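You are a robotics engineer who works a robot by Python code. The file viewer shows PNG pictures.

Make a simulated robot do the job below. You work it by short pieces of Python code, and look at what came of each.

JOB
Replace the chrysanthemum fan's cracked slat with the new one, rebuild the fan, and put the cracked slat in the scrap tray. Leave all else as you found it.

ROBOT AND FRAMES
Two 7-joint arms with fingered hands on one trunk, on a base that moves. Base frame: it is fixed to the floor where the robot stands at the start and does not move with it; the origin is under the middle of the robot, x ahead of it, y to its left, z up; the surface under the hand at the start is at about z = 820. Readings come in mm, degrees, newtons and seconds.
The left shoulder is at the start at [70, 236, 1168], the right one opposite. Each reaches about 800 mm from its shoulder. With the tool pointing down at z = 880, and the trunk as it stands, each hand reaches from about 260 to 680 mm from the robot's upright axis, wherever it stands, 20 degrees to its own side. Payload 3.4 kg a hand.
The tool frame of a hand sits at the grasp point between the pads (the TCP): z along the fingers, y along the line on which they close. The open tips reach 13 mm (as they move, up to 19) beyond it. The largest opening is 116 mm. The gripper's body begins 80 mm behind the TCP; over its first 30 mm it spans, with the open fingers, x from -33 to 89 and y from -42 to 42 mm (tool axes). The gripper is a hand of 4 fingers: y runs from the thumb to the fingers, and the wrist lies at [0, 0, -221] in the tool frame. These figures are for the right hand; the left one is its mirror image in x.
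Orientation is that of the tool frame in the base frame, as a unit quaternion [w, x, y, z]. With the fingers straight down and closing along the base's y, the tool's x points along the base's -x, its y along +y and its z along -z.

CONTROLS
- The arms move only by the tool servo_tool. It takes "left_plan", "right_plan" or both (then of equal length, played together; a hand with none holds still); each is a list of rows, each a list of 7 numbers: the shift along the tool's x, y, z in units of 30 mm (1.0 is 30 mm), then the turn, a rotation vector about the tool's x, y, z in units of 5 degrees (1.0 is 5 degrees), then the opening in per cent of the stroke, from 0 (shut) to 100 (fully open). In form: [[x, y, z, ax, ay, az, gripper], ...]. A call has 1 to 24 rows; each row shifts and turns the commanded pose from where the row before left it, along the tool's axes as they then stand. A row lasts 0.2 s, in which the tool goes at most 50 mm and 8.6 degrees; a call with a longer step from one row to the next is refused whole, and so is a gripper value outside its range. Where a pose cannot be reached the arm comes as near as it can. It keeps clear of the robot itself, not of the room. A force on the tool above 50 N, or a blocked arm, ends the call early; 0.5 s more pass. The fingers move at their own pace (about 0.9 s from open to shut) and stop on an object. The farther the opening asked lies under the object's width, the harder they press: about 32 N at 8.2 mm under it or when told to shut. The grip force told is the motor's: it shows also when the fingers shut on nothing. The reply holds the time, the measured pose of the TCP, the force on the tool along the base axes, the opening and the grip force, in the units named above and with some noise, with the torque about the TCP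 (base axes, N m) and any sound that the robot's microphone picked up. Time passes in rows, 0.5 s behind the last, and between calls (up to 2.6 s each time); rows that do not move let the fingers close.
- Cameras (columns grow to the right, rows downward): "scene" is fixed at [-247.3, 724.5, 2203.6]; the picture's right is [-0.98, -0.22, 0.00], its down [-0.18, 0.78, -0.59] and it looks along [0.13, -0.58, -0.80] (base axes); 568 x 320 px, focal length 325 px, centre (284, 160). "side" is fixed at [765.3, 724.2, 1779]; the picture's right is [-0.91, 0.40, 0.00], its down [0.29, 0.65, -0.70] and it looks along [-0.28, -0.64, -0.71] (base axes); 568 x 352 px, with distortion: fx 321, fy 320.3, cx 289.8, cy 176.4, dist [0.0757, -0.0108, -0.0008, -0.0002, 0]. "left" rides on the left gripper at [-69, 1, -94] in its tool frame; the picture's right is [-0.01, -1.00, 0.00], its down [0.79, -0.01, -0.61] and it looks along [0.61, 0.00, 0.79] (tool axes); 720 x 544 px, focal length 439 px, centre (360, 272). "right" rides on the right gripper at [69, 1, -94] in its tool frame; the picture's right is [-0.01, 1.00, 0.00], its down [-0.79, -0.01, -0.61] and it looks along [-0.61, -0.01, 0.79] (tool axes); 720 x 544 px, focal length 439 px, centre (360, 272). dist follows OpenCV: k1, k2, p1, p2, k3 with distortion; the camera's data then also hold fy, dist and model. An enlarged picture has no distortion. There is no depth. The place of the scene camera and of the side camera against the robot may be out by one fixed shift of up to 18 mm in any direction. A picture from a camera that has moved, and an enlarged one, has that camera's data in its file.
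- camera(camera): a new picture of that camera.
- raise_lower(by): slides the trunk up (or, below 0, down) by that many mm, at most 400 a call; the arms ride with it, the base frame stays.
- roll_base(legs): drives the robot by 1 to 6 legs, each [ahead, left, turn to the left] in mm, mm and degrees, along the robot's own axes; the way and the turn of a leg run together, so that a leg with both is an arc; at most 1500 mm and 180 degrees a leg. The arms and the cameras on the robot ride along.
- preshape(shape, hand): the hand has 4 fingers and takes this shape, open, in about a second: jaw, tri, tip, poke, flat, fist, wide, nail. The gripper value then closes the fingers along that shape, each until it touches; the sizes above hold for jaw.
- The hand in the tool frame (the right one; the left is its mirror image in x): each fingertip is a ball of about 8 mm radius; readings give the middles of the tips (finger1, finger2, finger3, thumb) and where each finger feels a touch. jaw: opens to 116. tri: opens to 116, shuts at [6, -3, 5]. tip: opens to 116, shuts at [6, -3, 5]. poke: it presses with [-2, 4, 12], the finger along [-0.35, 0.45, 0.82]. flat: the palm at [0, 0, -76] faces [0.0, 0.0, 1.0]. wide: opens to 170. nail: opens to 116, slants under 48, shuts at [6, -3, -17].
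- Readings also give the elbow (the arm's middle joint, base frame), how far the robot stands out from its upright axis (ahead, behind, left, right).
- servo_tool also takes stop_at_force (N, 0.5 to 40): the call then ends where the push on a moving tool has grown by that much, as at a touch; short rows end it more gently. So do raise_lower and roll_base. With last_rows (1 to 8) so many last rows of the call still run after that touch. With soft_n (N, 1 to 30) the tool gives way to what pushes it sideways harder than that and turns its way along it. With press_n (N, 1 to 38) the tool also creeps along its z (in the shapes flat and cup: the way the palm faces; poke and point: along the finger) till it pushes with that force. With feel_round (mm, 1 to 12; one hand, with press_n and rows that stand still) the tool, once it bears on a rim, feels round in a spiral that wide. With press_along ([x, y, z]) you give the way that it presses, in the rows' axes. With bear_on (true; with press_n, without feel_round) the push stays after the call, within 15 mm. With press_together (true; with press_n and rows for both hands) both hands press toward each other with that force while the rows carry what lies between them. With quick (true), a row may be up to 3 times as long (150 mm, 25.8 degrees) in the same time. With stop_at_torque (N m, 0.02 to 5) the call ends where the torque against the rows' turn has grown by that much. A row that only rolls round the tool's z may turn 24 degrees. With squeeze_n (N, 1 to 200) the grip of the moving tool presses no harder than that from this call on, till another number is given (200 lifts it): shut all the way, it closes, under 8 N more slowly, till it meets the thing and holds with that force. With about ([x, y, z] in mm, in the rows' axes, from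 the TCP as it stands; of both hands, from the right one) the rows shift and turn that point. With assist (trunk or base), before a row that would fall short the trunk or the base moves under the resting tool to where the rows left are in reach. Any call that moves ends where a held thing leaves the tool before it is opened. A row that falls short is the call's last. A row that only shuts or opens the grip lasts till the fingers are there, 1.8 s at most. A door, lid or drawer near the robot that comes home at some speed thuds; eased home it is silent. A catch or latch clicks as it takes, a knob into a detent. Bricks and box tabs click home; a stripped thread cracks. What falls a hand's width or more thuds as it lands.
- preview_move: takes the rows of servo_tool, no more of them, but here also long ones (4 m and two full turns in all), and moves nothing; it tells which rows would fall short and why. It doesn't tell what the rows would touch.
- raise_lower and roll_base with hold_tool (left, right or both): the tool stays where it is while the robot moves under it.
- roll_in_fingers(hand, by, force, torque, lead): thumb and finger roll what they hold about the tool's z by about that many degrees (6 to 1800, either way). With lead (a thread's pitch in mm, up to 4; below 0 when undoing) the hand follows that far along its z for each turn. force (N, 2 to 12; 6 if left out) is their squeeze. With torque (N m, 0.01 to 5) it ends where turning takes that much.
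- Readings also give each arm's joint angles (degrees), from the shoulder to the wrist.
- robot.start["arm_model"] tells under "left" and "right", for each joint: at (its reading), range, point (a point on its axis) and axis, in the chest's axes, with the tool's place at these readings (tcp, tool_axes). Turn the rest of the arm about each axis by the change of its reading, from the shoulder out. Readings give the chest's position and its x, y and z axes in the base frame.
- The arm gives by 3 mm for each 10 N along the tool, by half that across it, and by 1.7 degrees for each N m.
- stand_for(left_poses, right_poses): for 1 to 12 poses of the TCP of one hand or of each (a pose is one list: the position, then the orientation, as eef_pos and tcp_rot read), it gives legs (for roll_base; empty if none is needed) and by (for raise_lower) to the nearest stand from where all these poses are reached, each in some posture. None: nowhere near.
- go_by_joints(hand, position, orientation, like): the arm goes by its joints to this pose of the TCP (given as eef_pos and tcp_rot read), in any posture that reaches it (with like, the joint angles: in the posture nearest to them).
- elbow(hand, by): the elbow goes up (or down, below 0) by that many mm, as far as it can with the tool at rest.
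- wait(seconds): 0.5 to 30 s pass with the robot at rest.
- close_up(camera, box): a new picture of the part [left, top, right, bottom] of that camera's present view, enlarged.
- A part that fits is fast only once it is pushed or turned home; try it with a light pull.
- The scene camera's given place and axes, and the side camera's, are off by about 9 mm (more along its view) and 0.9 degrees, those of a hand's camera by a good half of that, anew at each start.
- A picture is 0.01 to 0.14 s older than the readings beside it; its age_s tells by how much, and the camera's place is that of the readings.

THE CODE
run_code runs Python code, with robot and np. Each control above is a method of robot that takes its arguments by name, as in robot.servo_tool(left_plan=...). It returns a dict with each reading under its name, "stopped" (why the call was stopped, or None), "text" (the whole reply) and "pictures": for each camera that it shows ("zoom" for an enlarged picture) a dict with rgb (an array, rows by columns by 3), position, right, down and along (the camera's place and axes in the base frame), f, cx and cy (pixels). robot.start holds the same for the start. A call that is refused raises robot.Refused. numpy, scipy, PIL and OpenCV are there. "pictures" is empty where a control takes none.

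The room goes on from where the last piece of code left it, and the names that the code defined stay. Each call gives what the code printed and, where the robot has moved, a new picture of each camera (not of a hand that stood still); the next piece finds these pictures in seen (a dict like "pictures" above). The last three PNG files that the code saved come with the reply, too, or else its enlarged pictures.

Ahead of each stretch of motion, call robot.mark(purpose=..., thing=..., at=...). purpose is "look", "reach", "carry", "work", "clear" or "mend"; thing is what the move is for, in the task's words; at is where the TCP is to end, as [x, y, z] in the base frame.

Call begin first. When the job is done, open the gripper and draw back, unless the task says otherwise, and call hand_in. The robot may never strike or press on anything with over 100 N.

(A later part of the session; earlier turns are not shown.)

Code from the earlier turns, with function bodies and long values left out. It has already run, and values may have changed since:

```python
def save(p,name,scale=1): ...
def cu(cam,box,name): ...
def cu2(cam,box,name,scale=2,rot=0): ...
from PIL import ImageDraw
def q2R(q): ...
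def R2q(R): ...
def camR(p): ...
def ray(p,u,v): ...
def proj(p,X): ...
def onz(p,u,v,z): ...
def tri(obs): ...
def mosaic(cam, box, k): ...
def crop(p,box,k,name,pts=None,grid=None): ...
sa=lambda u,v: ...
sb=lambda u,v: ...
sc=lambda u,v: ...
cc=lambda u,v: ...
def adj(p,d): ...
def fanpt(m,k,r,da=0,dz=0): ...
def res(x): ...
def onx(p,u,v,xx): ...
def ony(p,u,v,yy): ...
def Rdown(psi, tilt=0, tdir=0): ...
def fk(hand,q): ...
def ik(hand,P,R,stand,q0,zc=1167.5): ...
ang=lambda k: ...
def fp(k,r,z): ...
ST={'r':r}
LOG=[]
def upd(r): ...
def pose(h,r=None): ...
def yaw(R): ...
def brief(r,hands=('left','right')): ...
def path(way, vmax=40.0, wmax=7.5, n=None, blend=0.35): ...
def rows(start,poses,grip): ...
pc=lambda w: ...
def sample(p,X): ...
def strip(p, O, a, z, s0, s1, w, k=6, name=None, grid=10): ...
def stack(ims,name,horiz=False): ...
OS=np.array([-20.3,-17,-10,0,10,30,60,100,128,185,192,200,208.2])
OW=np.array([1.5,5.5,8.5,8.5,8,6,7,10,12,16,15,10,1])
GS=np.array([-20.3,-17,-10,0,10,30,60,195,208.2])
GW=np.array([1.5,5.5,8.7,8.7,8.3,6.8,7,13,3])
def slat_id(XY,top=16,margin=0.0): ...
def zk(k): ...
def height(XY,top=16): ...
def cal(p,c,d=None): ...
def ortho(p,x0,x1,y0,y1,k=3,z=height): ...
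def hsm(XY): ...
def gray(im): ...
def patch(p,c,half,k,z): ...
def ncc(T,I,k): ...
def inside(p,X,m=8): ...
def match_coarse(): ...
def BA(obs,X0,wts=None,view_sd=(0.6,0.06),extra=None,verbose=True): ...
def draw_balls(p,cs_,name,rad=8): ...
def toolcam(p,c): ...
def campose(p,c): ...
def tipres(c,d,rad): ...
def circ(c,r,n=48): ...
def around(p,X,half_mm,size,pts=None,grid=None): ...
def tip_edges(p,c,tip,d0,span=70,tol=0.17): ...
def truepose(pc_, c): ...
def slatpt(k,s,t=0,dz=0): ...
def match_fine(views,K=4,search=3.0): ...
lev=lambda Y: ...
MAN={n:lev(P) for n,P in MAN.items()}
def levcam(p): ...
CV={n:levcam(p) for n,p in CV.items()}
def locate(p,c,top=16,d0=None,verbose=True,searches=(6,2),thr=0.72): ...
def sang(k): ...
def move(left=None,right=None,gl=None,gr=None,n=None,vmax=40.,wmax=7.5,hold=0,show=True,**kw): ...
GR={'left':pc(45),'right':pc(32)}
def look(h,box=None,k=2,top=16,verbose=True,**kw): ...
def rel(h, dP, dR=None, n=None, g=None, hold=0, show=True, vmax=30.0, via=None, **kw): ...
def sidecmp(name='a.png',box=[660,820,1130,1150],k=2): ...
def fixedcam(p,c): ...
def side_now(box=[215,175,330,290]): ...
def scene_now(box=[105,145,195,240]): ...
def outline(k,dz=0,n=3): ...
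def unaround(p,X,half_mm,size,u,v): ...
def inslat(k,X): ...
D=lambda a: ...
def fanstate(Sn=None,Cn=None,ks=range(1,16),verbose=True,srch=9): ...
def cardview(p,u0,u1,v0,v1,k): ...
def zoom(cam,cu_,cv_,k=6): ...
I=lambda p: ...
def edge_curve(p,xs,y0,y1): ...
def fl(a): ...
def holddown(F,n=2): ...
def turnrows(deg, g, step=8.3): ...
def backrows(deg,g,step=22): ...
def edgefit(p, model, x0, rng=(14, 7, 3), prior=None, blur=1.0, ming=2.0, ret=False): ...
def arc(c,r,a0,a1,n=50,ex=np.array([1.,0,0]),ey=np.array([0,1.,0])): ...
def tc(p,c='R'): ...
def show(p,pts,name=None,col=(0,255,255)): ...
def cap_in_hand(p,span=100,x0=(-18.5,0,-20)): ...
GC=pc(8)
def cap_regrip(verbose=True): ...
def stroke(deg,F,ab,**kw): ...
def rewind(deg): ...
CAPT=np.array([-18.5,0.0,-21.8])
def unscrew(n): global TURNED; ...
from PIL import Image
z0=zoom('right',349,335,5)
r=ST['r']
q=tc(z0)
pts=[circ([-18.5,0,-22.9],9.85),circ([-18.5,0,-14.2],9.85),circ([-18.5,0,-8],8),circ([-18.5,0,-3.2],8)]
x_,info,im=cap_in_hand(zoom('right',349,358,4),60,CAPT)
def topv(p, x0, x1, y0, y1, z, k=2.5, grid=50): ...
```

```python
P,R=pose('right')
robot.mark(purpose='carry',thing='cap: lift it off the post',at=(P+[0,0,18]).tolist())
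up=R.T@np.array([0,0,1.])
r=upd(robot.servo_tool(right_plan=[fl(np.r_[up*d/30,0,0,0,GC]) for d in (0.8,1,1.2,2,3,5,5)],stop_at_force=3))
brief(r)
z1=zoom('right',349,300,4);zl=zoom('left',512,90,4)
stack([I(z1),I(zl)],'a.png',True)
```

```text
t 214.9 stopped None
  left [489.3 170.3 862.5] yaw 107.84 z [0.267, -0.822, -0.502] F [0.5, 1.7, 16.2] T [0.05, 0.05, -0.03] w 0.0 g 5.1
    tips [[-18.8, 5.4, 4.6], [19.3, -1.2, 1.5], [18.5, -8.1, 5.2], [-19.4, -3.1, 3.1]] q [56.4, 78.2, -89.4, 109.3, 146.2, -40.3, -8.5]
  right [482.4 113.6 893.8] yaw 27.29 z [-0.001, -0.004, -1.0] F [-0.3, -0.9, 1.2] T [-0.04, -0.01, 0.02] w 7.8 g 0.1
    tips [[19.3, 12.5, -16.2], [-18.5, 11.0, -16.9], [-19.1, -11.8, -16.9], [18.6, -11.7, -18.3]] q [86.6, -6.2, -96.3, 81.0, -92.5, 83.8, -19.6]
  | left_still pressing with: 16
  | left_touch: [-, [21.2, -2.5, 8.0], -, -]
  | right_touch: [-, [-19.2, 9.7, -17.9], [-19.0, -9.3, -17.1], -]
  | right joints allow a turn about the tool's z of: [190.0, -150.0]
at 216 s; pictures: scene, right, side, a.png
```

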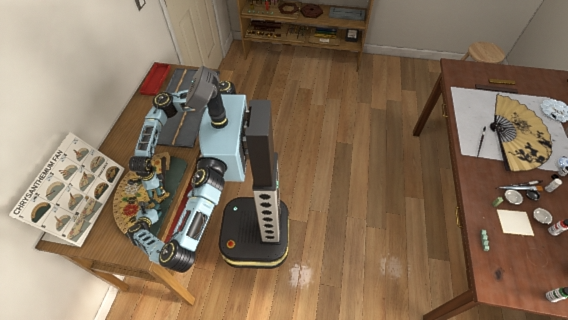

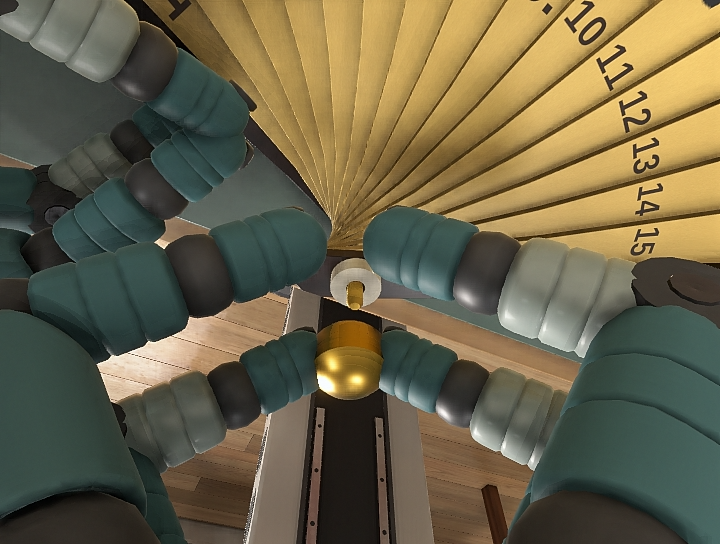

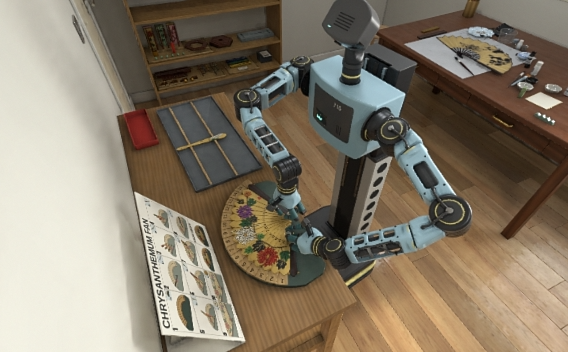

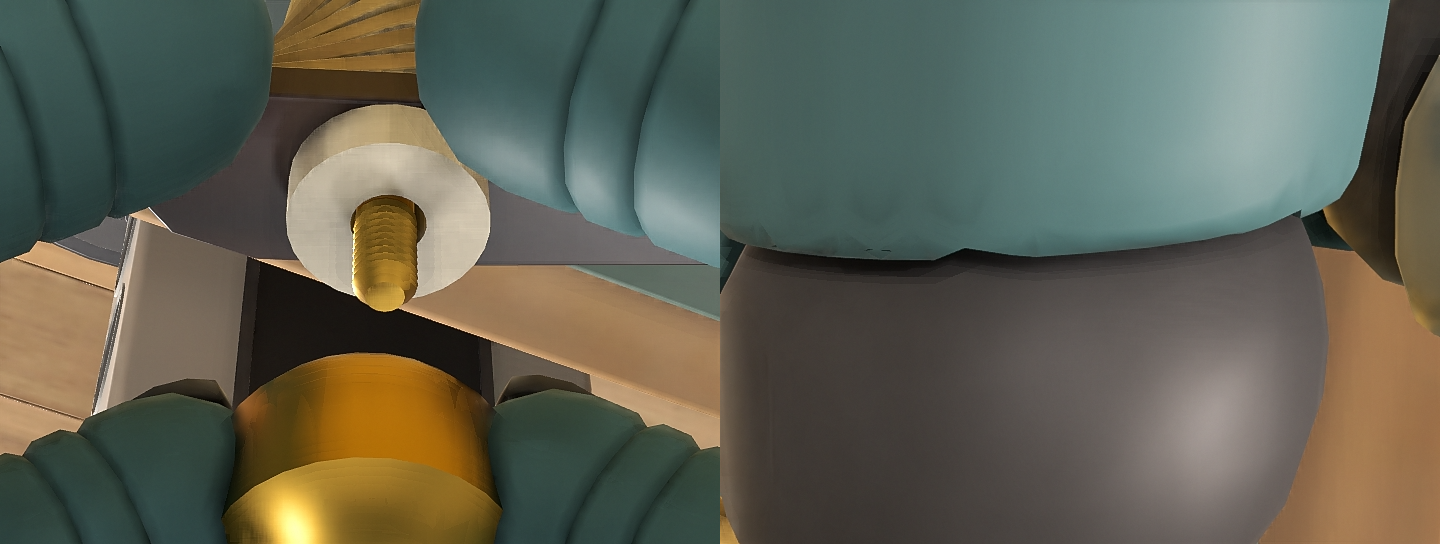

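```python
z2=zoom('right',355,283,6);q=tc(z2)
xw,info=edgefit(q,lambda y:arc(y[:3],8.0,-170,170,80),[-17.5,2,9.5],rng=(25,10,4),prior=[5,5,5]);print(xw,info)
P,R=pose('right');print('washer top (base)',P+R@xw)
im=show(q,[circ(xw,8,60),circ(xw,3,30)]);im.save('a.png')
qr,Pm,Rm=look('right',top=16)
def prev(h,way,g=None,vmax=40.,wmax=7.5):
    w=[pose(h)]+list(way);ps=path(w,vmax,wmax)
    o=robot.preview_move(**{h+'_plan':rows(w[0],ps,GR[h] if g is None else g)});print(len(ps),o['text'][:600])
CAPSPOT=np.array([460,-74,835.]);Rc=Rdown(380)
T=CAPSPOT+18.5*D(380)
prev('right',[(P+[0,-8,10],R),(np.r_[T[:2]+[0,10],900],Rc),(np.r_[T[:2],870],Rc),(np.r_[T[:2],826],Rc)])
```

```text
[-17.6    1.77  11.95] {'n': 80, 'inl': 71, 'med': 0.31}
washer top (base) [467.56 103.9  881.91]
locate R n 6 inl 4 med 0.15 d [ 0.63  0.68 -1.08 -0.01  0.05 -0.32]
right model [482.77 112.27 894.73] yaw 27.25 | -read [ 0.37 -1.33  0.93] [ 0.37 -0.46 -0.04] | given-read [-0.87 -0.28 -1.22] [ 0.09 -0.25  0.18]
8 every row is in reach
right fingertips at the last pose, as now bent (base frame): [[500.0, -73.0, 843.0], [464.0, -86.0, 843.0], [456.0, -64.0, 843.0], [491.0, -51.0, 844.0]]
at 217 s; pictures: scene, side, a.png
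```

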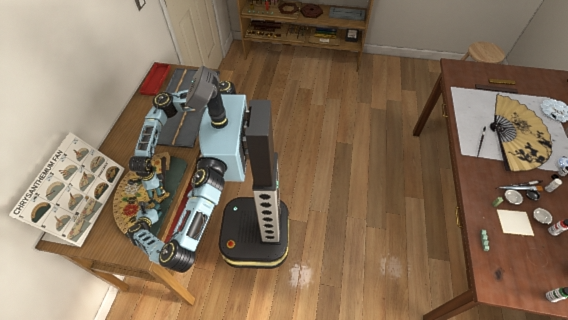

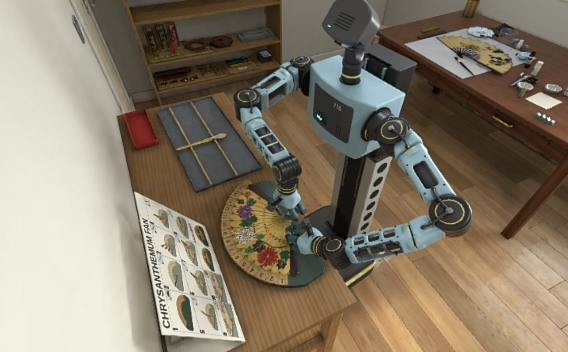

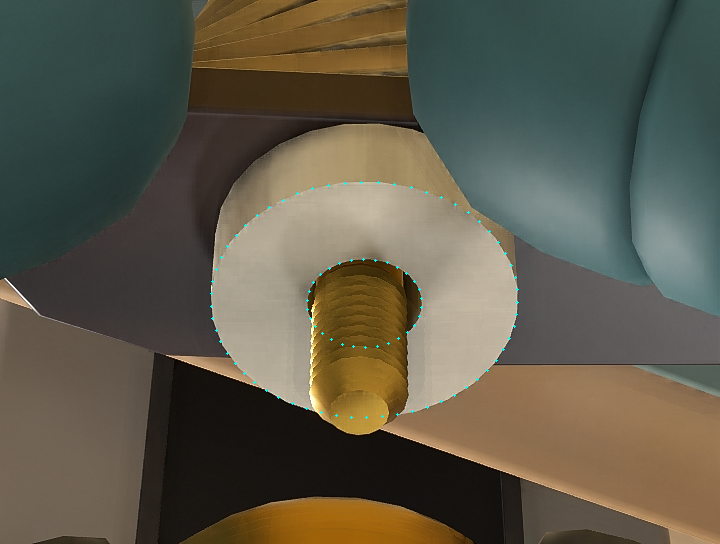

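```python
WASH0=P+R@xw
robot.mark(purpose='carry',thing='cap: to the free base of the jig',at=[T[0],T[1],827.])
r=move(right=[(P+[0,-14,9],R),(np.r_[T[:2]+[-2,14],898],Rc),(np.r_[T[:2],872],Rc),(np.r_[T[:2],837],Rc)],vmax=36)
def down(h,steps,F=2.,g=None,**kw):
    P,R=pose(h);dn=R.T@np.array([0,0,-1.]);g=GR[h] if g is None else g
    r=upd(robot.servo_tool(**{h+'_plan':[fl(np.r_[dn*d/30,0,0,0,g]) for d in steps]},stop_at_force=F,**kw));GR[h]=g
    return r
```

```text
t 219.0 stopped None
  right [477.7 -68.1 836.7] yaw 19.92 z [-0.0, 0.002, -1.0] F [0.4, 0.3, -0.6] T [-0.01, 0.01, -0.03] w 7.8 g 0.0
    tips [[19.3, 12.5, -16.2], [-18.5, 11.0, -16.9], [-19.1, -11.8, -16.9], [18.6, -11.7, -18.3]] q [82.9, 30.6, -104.6, 118.4, -104.4, 76.9, -9.6]
  | left_still pressing with: 16
  | left_touch: [-, [20.5, -2.5, 8.1], -, -]
  | right_touch: [-, [-19.3, 9.0, -16.8], [-19.2, -9.2, -16.6], -]
  | right joints allow a turn about the tool's z of: [200.0, -160.0]
at 219 s; pictures: scene, right, side
```

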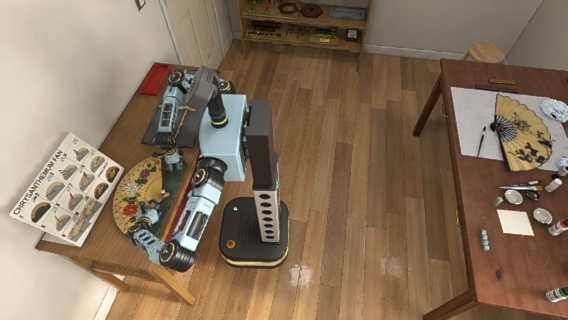

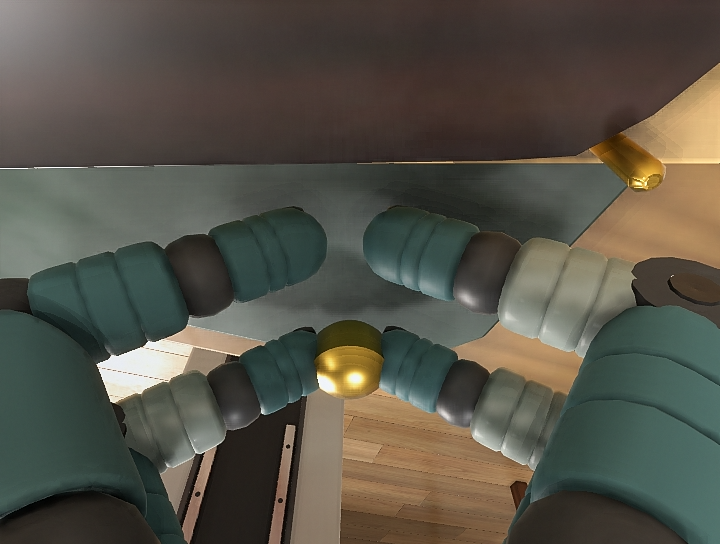

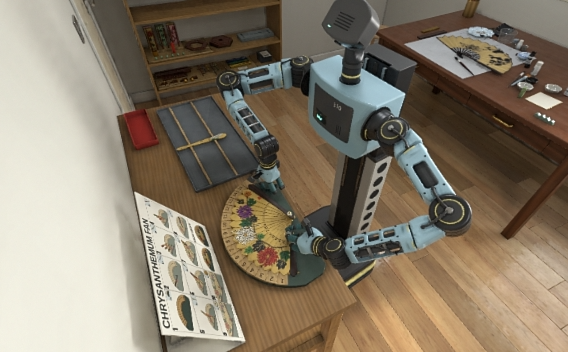

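```python
r=down('right',[3,3,1.5,1,0.8,0.7,0.7,0.7,0.7,0.7,0.7],F=2.);brief(r,('right',))
z=zoom('right',349,340,4);x_,info,im=cap_in_hand(z,60,CAPT);print(x_,info)
zl=zoom('left',512,110,4)
stack([I(z),I(zl)],'a.png',True)
```

```text
t 224.1 stopped stopped in row 10 (right hand): the force on the tool changed by as much as was asked; the commanded pose now lies on the row's line, as far along as the tool got
  right [477.7 -68.7 825. ] yaw 20.04 z [-0.002, 0.002, -1.0] F [-0.5, 0.4, 1.6] T [0.03, 0.01, -0.02] w 7.8 g 0.0
    tips [[19.3, 12.5, -16.2], [-18.5, 11.0, -16.9], [-19.1, -11.8, -16.9], [18.6, -11.7, -18.3]] q [81.8, 30.2, -105.4, 117.4, -105.6, 76.1, -9.7]
  | left_still pressing with: 16
  | left_touch: [-, [21.0, -2.0, 7.7], -, -]
  | right_touch: [-, [-18.1, 9.5, -16.2], [-18.9, -9.7, -17.3], -]
  | right joints allow a turn about the tool's z of: [210.0, -160.0]
  | stopped in row 10 (right hand): the force on the tool changed by as much as was asked; the commanded pose now lies on the row's line, as far along as the tool got
[-16.96   0.44 -21.89] {'n': 50, 'inl': 50, 'med': 0.17}
at 224 s; pictures: scene, right, side, a.png
```

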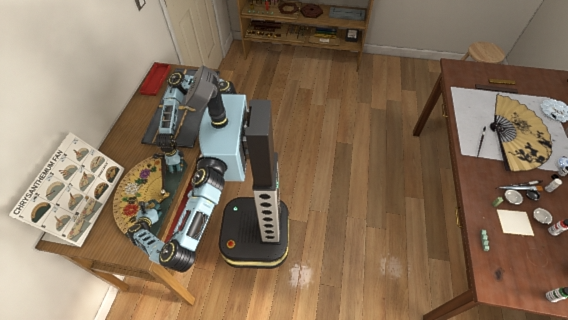

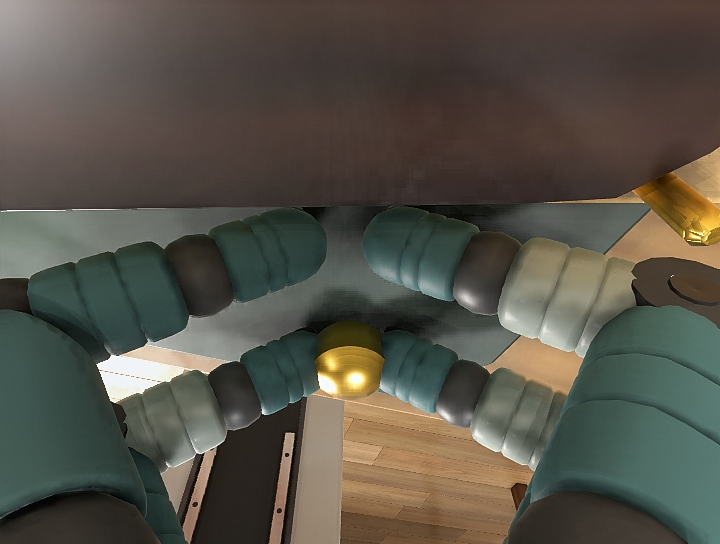

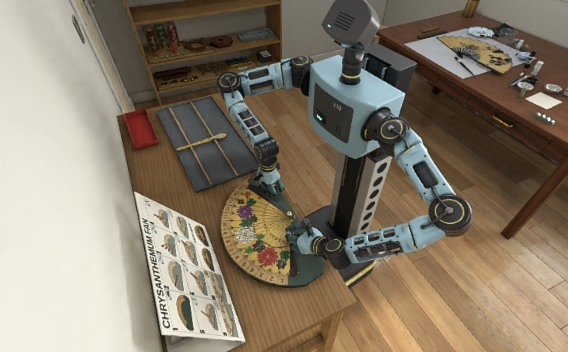

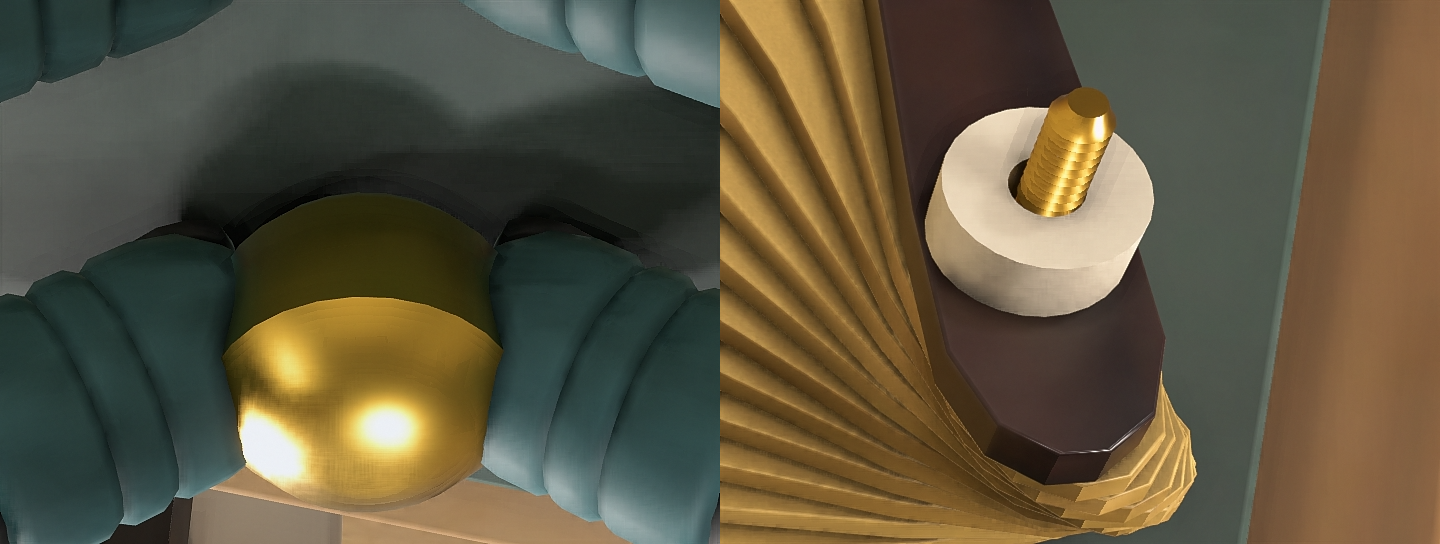

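```python
P,R=pose('right')
robot.mark(purpose='clear',thing='cap',at=P.tolist())
r=upd(robot.servo_tool(right_plan=[[0]*6+[pc(27)]]));GR['right']=pc(27)
brief(r,('right',))
z=zoom('right',349,340,4);x_,info,im=cap_in_hand(z,100,CAPT+[1,0,4]);print(x_,info)
P,R=pose('right');CAPREST=dict(P=P,R=R,x=x_,z=z);print(P+R@x_)
zw=zoom('right',349,240,4)
stack([im,I(zw)],'a.png',True)
print(GS,GW,OS,OW)
```

```text
t 225.4 stopped None
  right [478.2 -69.2 825.1] yaw 19.92 z [-0.002, 0.002, -1.0] F [-0.1, -0.6, 0.8] T [0.0, -0.03, -0.01] w 27.8 g 0.1
    tips [[19.5, 23.0, -17.6], [-19.0, 21.1, -18.5], [-19.7, -21.7, -16.1], [19.6, -21.6, -17.9]] q [81.8, 30.3, -105.4, 117.5, -105.6, 76.1, -9.8]
  | left_mean force: [0.23, 1.18, 15.51]
  | left_still pressing with: 16
  | left_touch: [-, [21.0, -2.2, 7.5], -, -]
  | right_mean force: [0.0, 0.08, 0.93]
  | right_touch: [-, [-18.6, 20.4, -8.2], [-17.8, -19.9, -9.0], -]
  | right joints allow a turn about the tool's z of: [210.0, -160.0]
[-17.98   0.17 -19.02] {'n': 50, 'inl': 50, 'med': 0.24}
[461.4  -75.52 844.15]
[-20.3 -17.  -10.    0.   10.   30.   60.  195.  208.2] [ 1.5  5.5  8.7  8.7  8.3  6.8  7.  13.   3. ] [-20.3 -17.  -10.    0.   10.   30.   60.  100.  128.  185.  192.  200.  208.2] [ 1.5  5.5  8.5  8.5  8.   6.   7.  10.  12.  16.  15.  10.   1. ]
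at 227 s; pictures: scene, right, side, a.png
```

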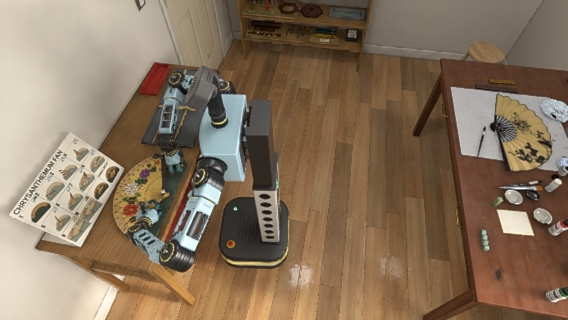

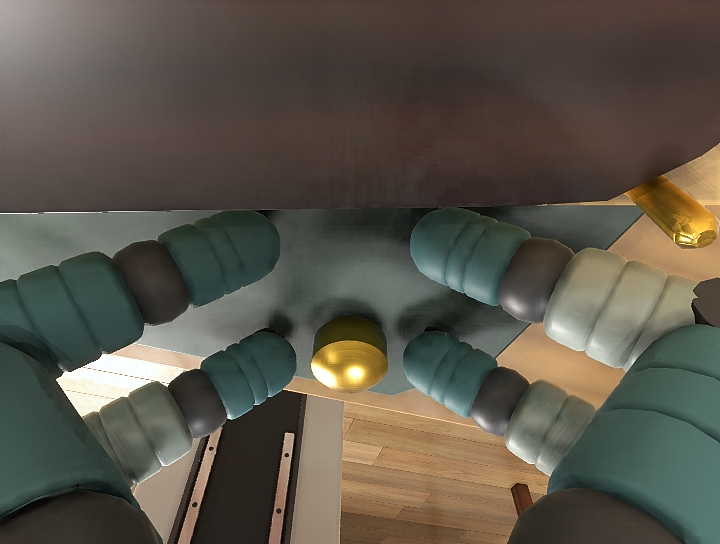

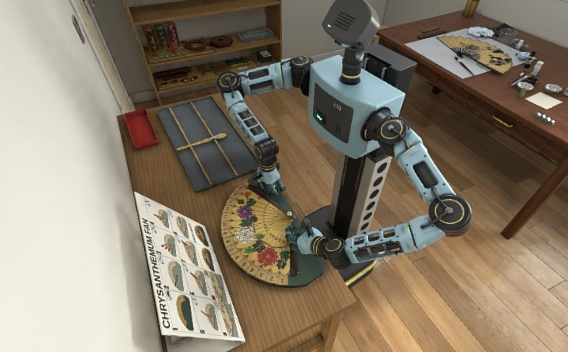

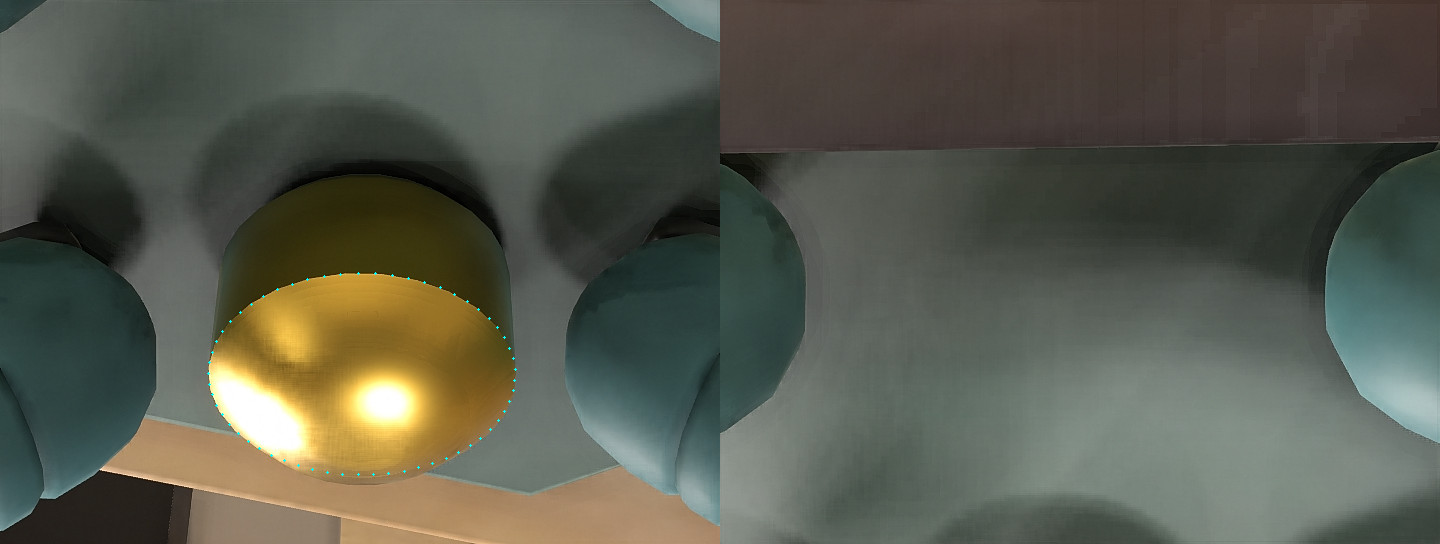

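```python
for r_ in LOG[-48:]:
    tl=[l for l in r_['text'].split('\n') if l.startswith('right_touch')]
    print(r_['t'],r_.get('right_shape'),'w',r_['right_grip_width'],'g',r_['right_grasp_force'],'F',r_['right_wrist_force'],'Tz',r_['right_wrist_torque'][2],r_['right_fingertips'][1:3],tl[0][12:] if tl else '')
```

```text
40.2 nail w 33.1 g 0.1 F [-0.7, 0.4, -0.5] Tz 0.02 [[-18.4, 23.6, -16.7], [-19.5, -23.8, -17.5]] 
41.6 nail w 33.4 g 0.0 F [0.8, 1.7, 0.0] Tz 0.0 [[-18.4, 23.6, -16.7], [-19.5, -24.9, -16.6]]  [-, -, [-18.5, -18.0, -17.0], -]
43.0 nail w 34.1 g 0.0 F [1.7, 1.5, 0.1] Tz -0.02 [[-18.4, 23.6, -16.7], [-19.1, -25.9, -17.7]]  [-, -, [-18.2, -19.7, -17.5], -]
44.8 nail w 33.2 g 0.0 F [-0.4, -0.1, 0.1] Tz -0.02 [[-18.4, 23.6, -16.7], [-19.4, -23.8, -17.0]] 
46.1 nail w 32.9 g 0.1 F [0.4, -0.7, 0.2] Tz -0.01 [[-18.4, 23.6, -16.7], [-19.4, -23.8, -17.0]] 
47.7 nail w 33.5 g 0.1 F [-1.5, -1.4, 0.5] Tz 0.03 [[-19.2, 25.2, -17.8], [-19.4, -23.8, -17.0]]  [-, [-20.7, 17.8, -16.9], -, -]
49.1 nail w 33.2 g 0.1 F [-1.2, -1.3, -1.0] Tz 0.03 [[-19.2, 25.2, -17.8], [-19.4, -23.8, -17.0]]  [-, [-19.7, 20.8, -16.7], -, -]
63.2 nail w 27.1 g 0.1 F [0.1, -0.4, -0.2] Tz -0.01 [[-19.4, 21.1, -17.7], [-19.6, -20.8, -18.0]] 
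65.1 nail w 26.8 g 0.1 F [0.2, 0.0, -1.0] Tz -0.04 [[-19.1, 21.9, -17.7], [-18.2, -21.8, -18.3]] 
71.2 nail w 9.1 g 0.1 F [-1.0, -1.2, 3.6] Tz -0.01 [[-18.2, 15.1, -14.5], [-18.7, -14.9, -14.9]]  [-, [-18.0, 10.1, -16.1], [-19.4, -8.7, -16.3], -]
75.5 nail w 8.8 g 0.1 F [-0.3, 1.1, -7.2] Tz -0.04 [[-18.4, 14.0, -16.2], [-19.4, -14.1, -15.9]]  [-, [-18.7, 9.3, -17.0], [-18.5, -9.9, -15.7], -]
79.3 nail w 8.9 g 0.0 F [-2.0, -0.2, -6.3] Tz -0.01 [[-18.4, 14.0, -16.2], [-19.4, -14.1, -15.9]]  [-, [-18.0, 8.3, -17.3], [-19.6, -9.7, -17.6], -]
80.9 nail w 9.1 g 0.0 F [-0.9, 0.9, -3.4] Tz -0.05 [[-18.4, 14.0, -16.2], [-18.1, -13.5, -16.9]]  [-, [-17.8, 9.0, -16.4], [-18.2, -9.1, -16.6], -]
82.2 nail w 9.1 g 0.1 F [-0.8, 2.0, -3.9] Tz -0.07 [[-18.4, 14.0, -16.2], [-18.1, -13.5, -16.9]]  [-, [-17.7, 9.4, -17.3], [-19.6, -8.7, -16.5], -]
83.7 nail w 8.9 g 0.0 F [0.6, 1.5, -21.1] Tz 0.04 [[-18.4, 14.0, -16.2], [-19.3, -13.9, -16.4]]  [-, [-18.7, 10.6, -17.2], [-17.9, -10.1, -17.4], -]
90.6 nail w 9.1 g 0.1 F [-0.2, 1.1, -5.2] Tz -0.02 [[-18.4, 14.0, -16.2], [-18.9, -13.2, -16.9]]  [-, [-17.9, 9.1, -17.6], [-19.0, -8.9, -17.1], -]
96.1 nail w 9.1 g 0.1 F [-0.1, -1.4, -6.0] Tz 0.03 [[-18.4, 14.0, -16.2], [-18.9, -13.2, -16.9]]  [-, [-18.8, 8.9, -16.9], [-19.0, -9.2, -17.3], -]
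101.5 nail w 9.1 g 0.0 F [0.9, -1.4, -1.9] Tz 0.11 [[-18.6, 13.1, -16.0], [-18.9, -13.2, -16.9]]  [-, [-18.8, 9.2, -17.1], [-18.2, -9.4, -17.2], -]
104.2 nail w 9.1 g 0.0 F [-0.7, -2.5, -0.8] Tz 0.1 [[-19.0, 12.7, -16.6], [-18.9, -13.2, -16.9]]  [-, [-18.8, 9.3, -17.1], [-17.5, -9.8, -17.0], -]
108.3 nail w 9.2 g 0.1 F [-2.3, -5.1, -2.2] Tz 0.03 [[-19.3, 13.4, -17.0], [-18.9, -13.2, -16.9]]  [-, [-17.8, 9.3, -16.5], [-18.6, -8.9, -18.0], -]
112.0 nail w 29.8 g 0.0 F [-0.3, -0.2, 0.0] Tz 0.0 [[-19.3, 23.2, -16.2], [-18.1, -23.1, -18.4]] 
114.1 nail w 11.9 g 15.0 F [0.1, -1.3, -2.0] Tz 0.01 [[-19.3, 13.8, -17.5], [-19.2, -16.1, -18.2]]  [-, [-19.7, 9.6, -19.4], [-18.1, -11.1, -18.5], -]
119.4 nail w 11.3 g 14.4 F [1.8, -0.5, -1.5] Tz 0.02 [[-19.3, 13.8, -17.5], [-19.7, -15.4, -18.4]]  [-, [-19.1, 9.3, -19.4], [-17.5, -10.0, -19.7], -]
123.0 nail w 30.5 g 0.0 F [0.5, -0.1, 0.2] Tz 0.0 [[-19.0, 24.2, -16.9], [-18.6, -23.9, -16.4]] 
125.1 nail w 7.9 g 0.0 F [-0.6, 0.8, 3.2] Tz 0.01 [[-19.1, 15.1, -15.1], [-19.5, -15.2, -15.5]]  [-, [-18.5, 10.1, -15.8], [-18.4, -8.6, -16.4], -]
131.1 nail w 7.9 g 0.2 F [2.1, 2.7, -2.1] Tz -0.02 [[-18.6, 12.5, -17.1], [-19.5, -14.1, -16.6]]  [-, [-18.8, 8.3, -17.4], [-17.7, -9.1, -16.9], -]
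134.8 nail w 29.4 g 0.0 F [0.1, -0.2, 0.3] Tz 0.0 [[-19.1, 22.7, -17.2], [-18.7, -22.9, -18.7]] 
137.8 nail w 9.5 g 0.1 F [0.2, -1.4, 2.0] Tz -0.03 [[-19.4, 15.1, -16.3], [-19.3, -14.9, -15.3]]  [-, [-18.7, 9.4, -17.7], [-19.4, -8.6, -15.6], -]
143.9 nail w 8.5 g 0.0 F [1.9, 2.4, -3.8] Tz -0.06 [[-19.1, 13.8, -16.6], [-19.3, -14.3, -16.8]]  [-, [-18.2, 9.0, -16.7], [-19.6, -8.6, -17.2], -]
147.3 nail w 30.0 g 0.0 F [-0.5, 0.2, 0.6] Tz 0.0 [[-18.7, 23.1, -17.4], [-19.3, -21.5, -18.2]] 
150.4 nail w 12.1 g 16.2 F [-1.0, -1.9, 0.6] Tz -0.05 [[-18.9, 13.9, -18.4], [-19.1, -15.3, -18.8]]  [-, [-18.8, 9.1, -19.3], [-17.6, -9.8, -18.3], -]
156.4 nail w 11.4 g 14.5 F [2.0, -2.5, -2.0] Tz 0.0 [[-18.4, 13.8, -18.1], [-18.6, -13.8, -17.7]]  [-, [-18.8, 10.4, -19.0], [-18.8, -8.9, -19.8], -]
160.2 nail w 29.9 g 0.1 F [-0.6, -0.5, 0.2] Tz -0.01 [[-19.5, 22.8, -17.8], [-18.9, -23.3, -17.2]] 
163.3 nail w 8.5 g 0.2 F [0.2, -1.5, 2.9] Tz 0.04 [[-18.4, 14.5, -15.5], [-19.4, -15.4, -15.3]]  [-, [-19.7, 8.9, -15.9], [-17.9, -10.0, -16.6], -]
169.4 nail w 8.4 g 0.0 F [2.3, 3.1, -3.0] Tz -0.04 [[-19.3, 14.0, -17.1], [-19.0, -14.6, -17.1]]  [-, [-19.6, 9.2, -17.2], [-18.1, -8.6, -16.4], -]
174.0 nail w 29.6 g 0.0 F [0.8, -0.7, 0.0] Tz -0.03 [[-19.1, 22.4, -17.6], [-19.4, -23.3, -17.1]] 
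176.8 nail w 10.4 g 0.2 F [-1.2, -1.3, 0.9] Tz 0.01 [[-18.9, 14.3, -16.2], [-18.5, -15.4, -17.0]]  [-, [-18.6, 7.8, -18.3], [-18.6, -8.8, -18.9], -]
182.9 nail w 9.0 g 0.0 F [2.5, 5.0, -2.8] Tz -0.08 [[-19.2, 12.1, -16.7], [-19.4, -14.1, -16.0]]  [-, [-18.9, 8.9, -16.3], [-18.9, -10.3, -16.2], -]
187.5 nail w 29.5 g 0.0 F [0.8, 0.2, 0.3] Tz -0.02 [[-19.4, 21.9, -16.6], [-19.3, -22.8, -17.2]] 
189.8 nail w 8.5 g 0.2 F [-0.5, -1.4, 3.8] Tz -0.03 [[-19.6, 14.9, -15.2], [-18.1, -14.7, -15.4]]  [-, [-17.8, 8.8, -15.9], [-19.2, -9.1, -16.2], -]
195.3 nail w 8.6 g 0.2 F [1.0, 1.2, -2.4] Tz -0.02 [[-19.9, 13.9, -16.7], [-18.9, -14.0, -16.7]]  [-, [-18.7, 8.8, -16.6], [-19.4, -9.0, -17.5], -]
198.6 nail w 30.0 g 0.1 F [-0.6, -0.1, 0.5] Tz 0.01 [[-19.4, 23.0, -18.6], [-19.6, -23.0, -17.8]] 
201.6 nail w 12.1 g 15.7 F [-0.5, -0.7, -0.2] Tz 0.0 [[-18.9, 13.8, -18.1], [-18.4, -14.6, -18.1]]  [-, [-18.0, 8.7, -18.5], [-19.2, -9.5, -18.9], -]
207.6 nail w 7.6 g 0.1 F [0.7, 0.1, -0.2] Tz 0.0 [[-19.3, 12.9, -15.4], [-18.6, -12.7, -16.3]]  [-, [-18.4, 9.8, -16.1], [-19.1, -10.0, -17.6], -]
214.9 nail w 7.8 g 0.1 F [-0.3, -0.9, 1.2] Tz 0.02 [[-18.5, 11.0, -16.9], [-19.1, -11.8, -16.9]]  [-, [-19.2, 9.7, -17.9], [-19.0, -9.3, -17.1], -]
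219.0 nail w 7.8 g 0.0 F [0.4, 0.3, -0.6] Tz -0.03 [[-18.5, 11.0, -16.9], [-19.1, -11.8, -16.9]]  [-, [-19.3, 9.0, -16.8], [-19.2, -9.2, -16.6], -]
224.1 nail w 7.8 g 0.0 F [-0.5, 0.4, 1.6] Tz -0.02 [[-18.5, 11.0, -16.9], [-19.1, -11.8, -16.9]]  [-, [-18.1, 9.5, -16.2], [-18.9, -9.7, -17.3], -]
225.4 nail w 27.8 g 0.1 F [-0.1, -0.6, 0.8] Tz -0.01 [[-19.0, 21.1, -18.5], [-19.7, -21.7, -16.1]]  [-, [-18.6, 20.4, -8.2], [-17.8, -19.9, -9.0], -]
at 227 s; pictures: none, as the robot has not moved
```

```python
P,R=pose('right');Rw=Rdown(383.7);Tw=WASH0-19.3*D(383.7)
robot.mark(purpose='reach',thing='washer',at=[Tw[0],Tw[1],869.])
r=move(right=[(np.r_[P[:2],868],R),(np.r_[P[:2]+[-4,14],899],R),(np.r_[Tw[:2]+[2,-14],899],Rw),(np.r_[Tw[:2],884],Rw)],gr=[pc(27),pc(27),pc(23)],vmax=36)
z=zoom('right',349,205,5);q=tc(z)
zl=zoom('left',512,100,3)
xw,info=edgefit(q,lambda y:arc(y[:3],8.0,-170,170,80),[19.3,0,2],rng=(30,12,4),prior=[5,5,2]);print(xw,info)
stack([show(q,[circ(xw,8,60),circ(xw,3,30)]),I(zl)],'a.png',True)
```

```text
t 229.4 stopped None
  right [447.6  95.7 885.1] yaw 23.43 z [0.004, 0.001, -1.0] F [0.2, 0.4, 0.6] T [0.02, -0.01, -0.02] w 23.0 g 0.0
    tips [[19.3, 19.3, -18.6], [-18.6, 19.3, -16.6], [-19.7, -18.8, -18.5], [18.7, -19.6, -16.8]] q [85.0, -3.0, -96.8, 91.5, -95.6, 83.6, -8.2]
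  | left_still pressing with: 16
  | left_touch: [-, [20.4, -2.4, 7.4], -, -]
  | right joints allow a turn about the tool's z of: [180.0, -160.0]
[21.07  0.51  2.9 ] {'n': 80, 'inl': 77, 'med': 0.36}
at 231 s; pictures: scene, right, side, a.png
```

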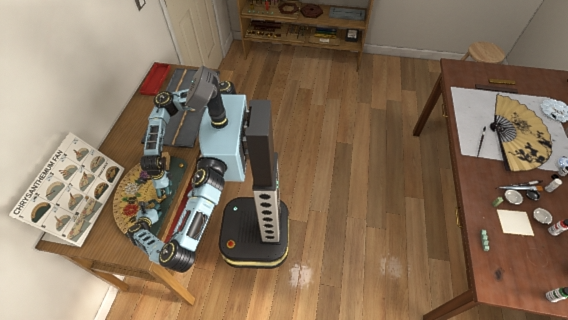

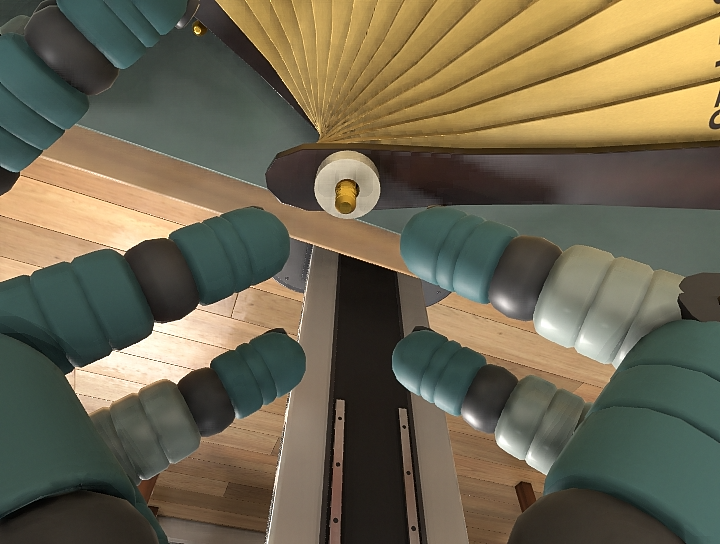

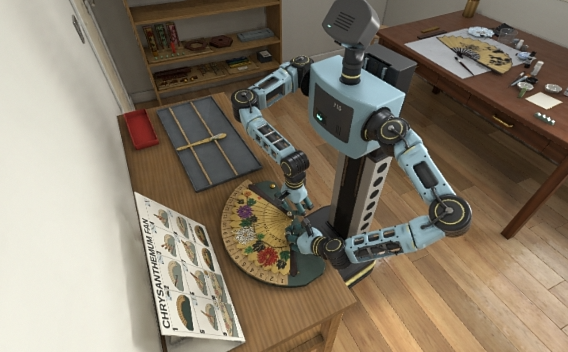

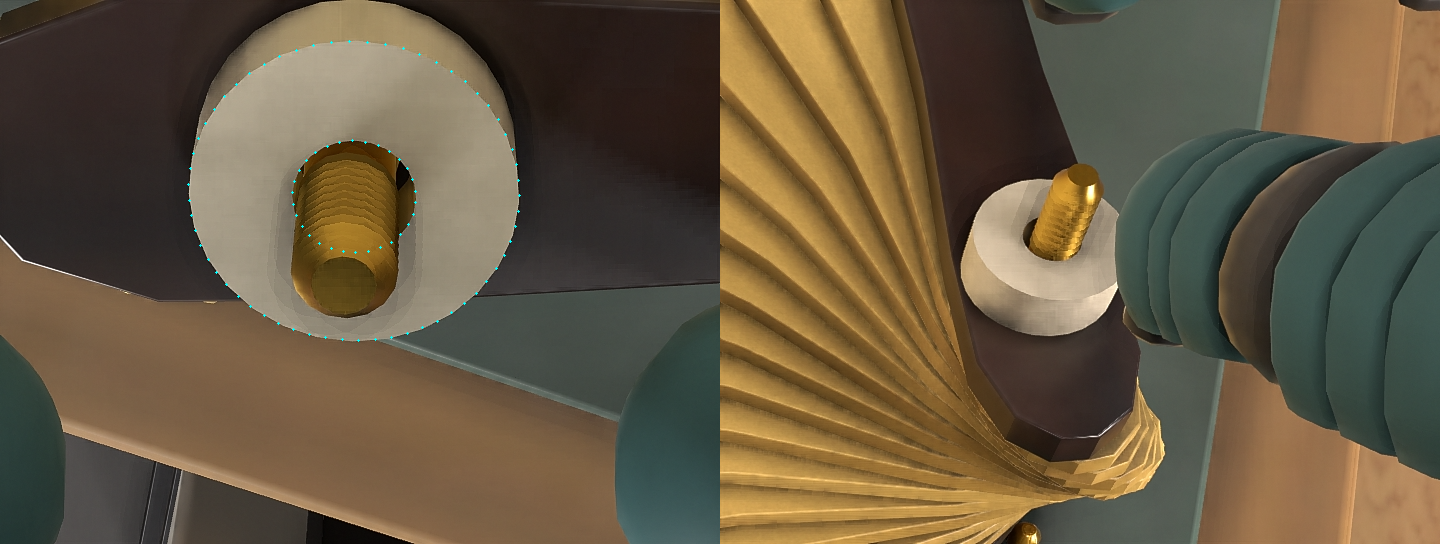

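```python
def approach(h,dxy,steps,F=1.5,g=None,dyaw=0,nc=2,**kw):
    # tool-frame side shift in the first nc rows, while going down by steps
    P,R=pose(h);dn=R.T@np.array([0,0,-1.]);g=GR[h] if g is None else g
    pl=[fl(np.r_[(dn*d+(np.r_[dxy,0]/nc if i<nc else 0))/30,0,0,(-dyaw/nc/5 if i<nc else 0),g]) for i,d in enumerate(steps)]
    r=upd(robot.servo_tool(**{h+'_plan':pl},stop_at_force=F,**kw));GR[h]=g
    return r
r=approach('right',[1.8,0.4],[4,4.5,4,2,1.2,0.8,0.7,0.7,0.7,0.7,0.7],F=1.5);brief(r,('right',))
z=zoom('right',345,240,3.5);q=tc(z)
xw,info=edgefit(q,lambda y:arc(y[:3],8.0,-170,170,80),[19.3,0,-15],rng=(30,12,4),prior=[5,5,2]);print(xw,info)
zl=zoom('left',512,100,3)
stack([show(q,[circ(xw,8,60),circ(xw,3,30)]),I(zl)],'a.png',True)
```

```text
t 235.5 stopped stopped in row 10 (right hand): the force on the tool changed by as much as was asked; the commanded pose now lies on the row's line, as far along as the tool got
  right [450.3  96.3 868.3] yaw 23.54 z [0.005, 0.005, -1.0] F [-1.5, 0.5, 3.7] T [0.02, -0.07, -0.01] w 23.1 g 0.0
    tips [[19.3, 19.3, -18.6], [-18.6, 19.3, -16.6], [-19.7, -18.8, -18.5], [19.7, -19.1, -17.6]] q [83.5, -3.3, -98.3, 90.1, -97.0, 81.8, -9.0]
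  | left_still pressing with: 16
  | left_touch: [-, -, [23.2, -15.6, 17.4], -]
  | right joints allow a turn about the tool's z of: [180.0, -160.0]
  | stopped in row 10 (right hand): the force on the tool changed by as much as was asked; the commanded pose now lies on the row's line, as far along as the tool got
[ 19.29   0.85 -12.86] {'n': 80, 'inl': 74, 'med': 0.52}
at 236 s; pictures: scene, right, side, a.png
```

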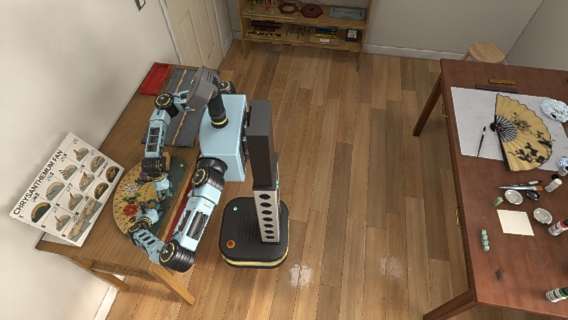

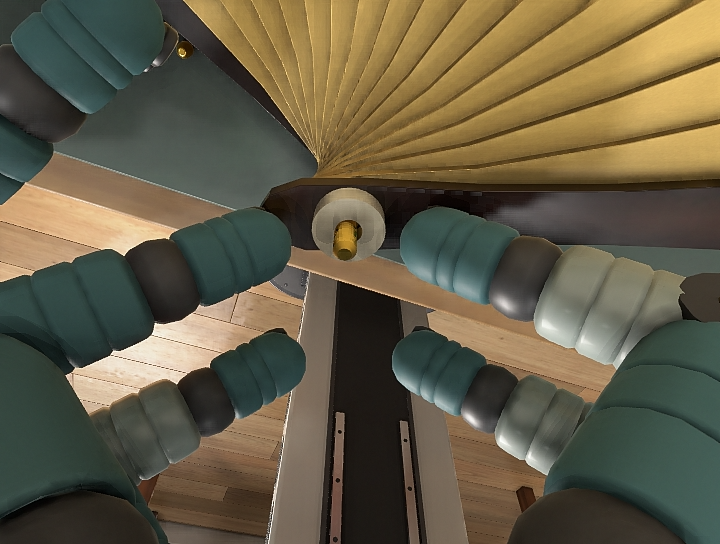

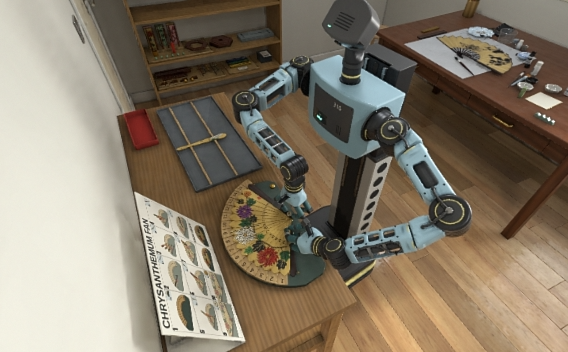

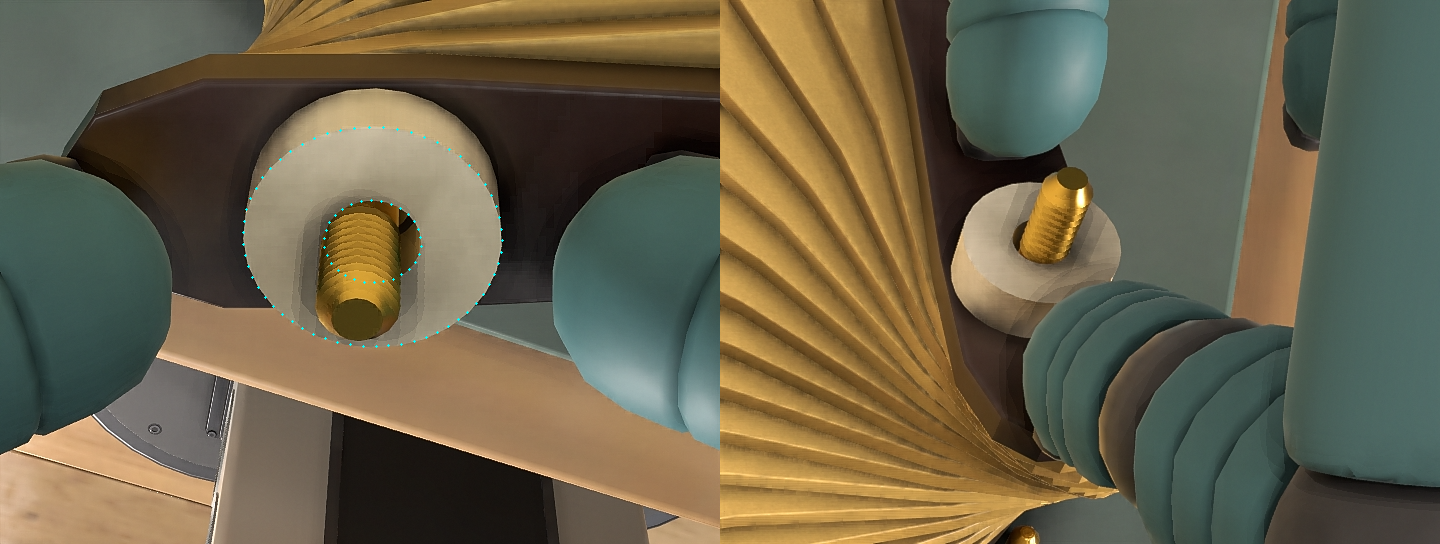

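```python
brief(r,('left',))
P,R=pose('right')
robot.mark(purpose='reach',thing='washer: pinch',at=P.tolist())
r=upd(robot.servo_tool(right_plan=[[0]*7],squeeze_n=6,press_n=2));GR['right']=0.
brief(r)
z=zoom('right',345,240,3.5);zl=zoom('left',512,100,3)
stack([I(z),I(zl)],'a.png',True)
```

```text
t 235.5 stopped stopped in row 10 (right hand): the force on the tool changed by as much as was asked; the commanded pose now lies on the row's line, as far along as the tool got
  left [489.  170.  862.8] yaw 108.00 z [0.265, -0.823, -0.502] F [0.7, 0.1, 20.4] T [0.02, 0.1, 0.0] w 0.0 g 10.3
    tips [[-18.9, 9.5, 6.7], [19.3, -1.2, 1.5], [18.8, -14.1, 8.4], [-19.6, -5.4, 4.6]] q [56.4, 78.1, -89.3, 109.1, 146.3, -40.5, -8.4]
  | left_still pressing with: 16
  | left_touch: [-, -, [23.2, -15.6, 17.4], -]
  | right joints allow a turn about the tool's z of: [180.0, -160.0]
  | stopped in row 10 (right hand): the force on the tool changed by as much as was asked; the commanded pose now lies on the row's line, as far along as the tool got
t 237.0 stopped None
  left [488.9 170.  862.8] yaw 108.00 z [0.268, -0.822, -0.502] F [0.8, 0.5, 14.9] T [0.0, 0.01, -0.01] w 0.0 g 12.4
    tips [[-18.9, 9.5, 6.7], [19.3, -1.2, 1.5], [18.8, -14.1, 8.4], [-19.6, -5.4, 4.6]] q [56.3, 78.2, -89.3, 109.3, 146.4, -40.4, -8.5]
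  right [450.2  96.8 868.8] yaw 23.54 z [0.005, 0.005, -1.0] F [-1.1, -0.4, 3.7] T [-0.01, -0.07, 0.05] w 4.8 g 0.1
    tips [[19.5, 13.2, -16.6], [-19.3, 9.0, -16.9], [-19.0, -9.5, -18.0], [19.3, -10.2, -17.2]] q [83.6, -3.4, -98.3, 90.2, -96.9, 81.9, -8.9]
  | left_still pressing with: 16
  | left_touch: [-, -, [22.6, -15.8, 17.1], -]
  | right joints allow a turn about the tool's z of: [180.0, -160.0]
at 237 s; pictures: scene, right, side, a.png
```

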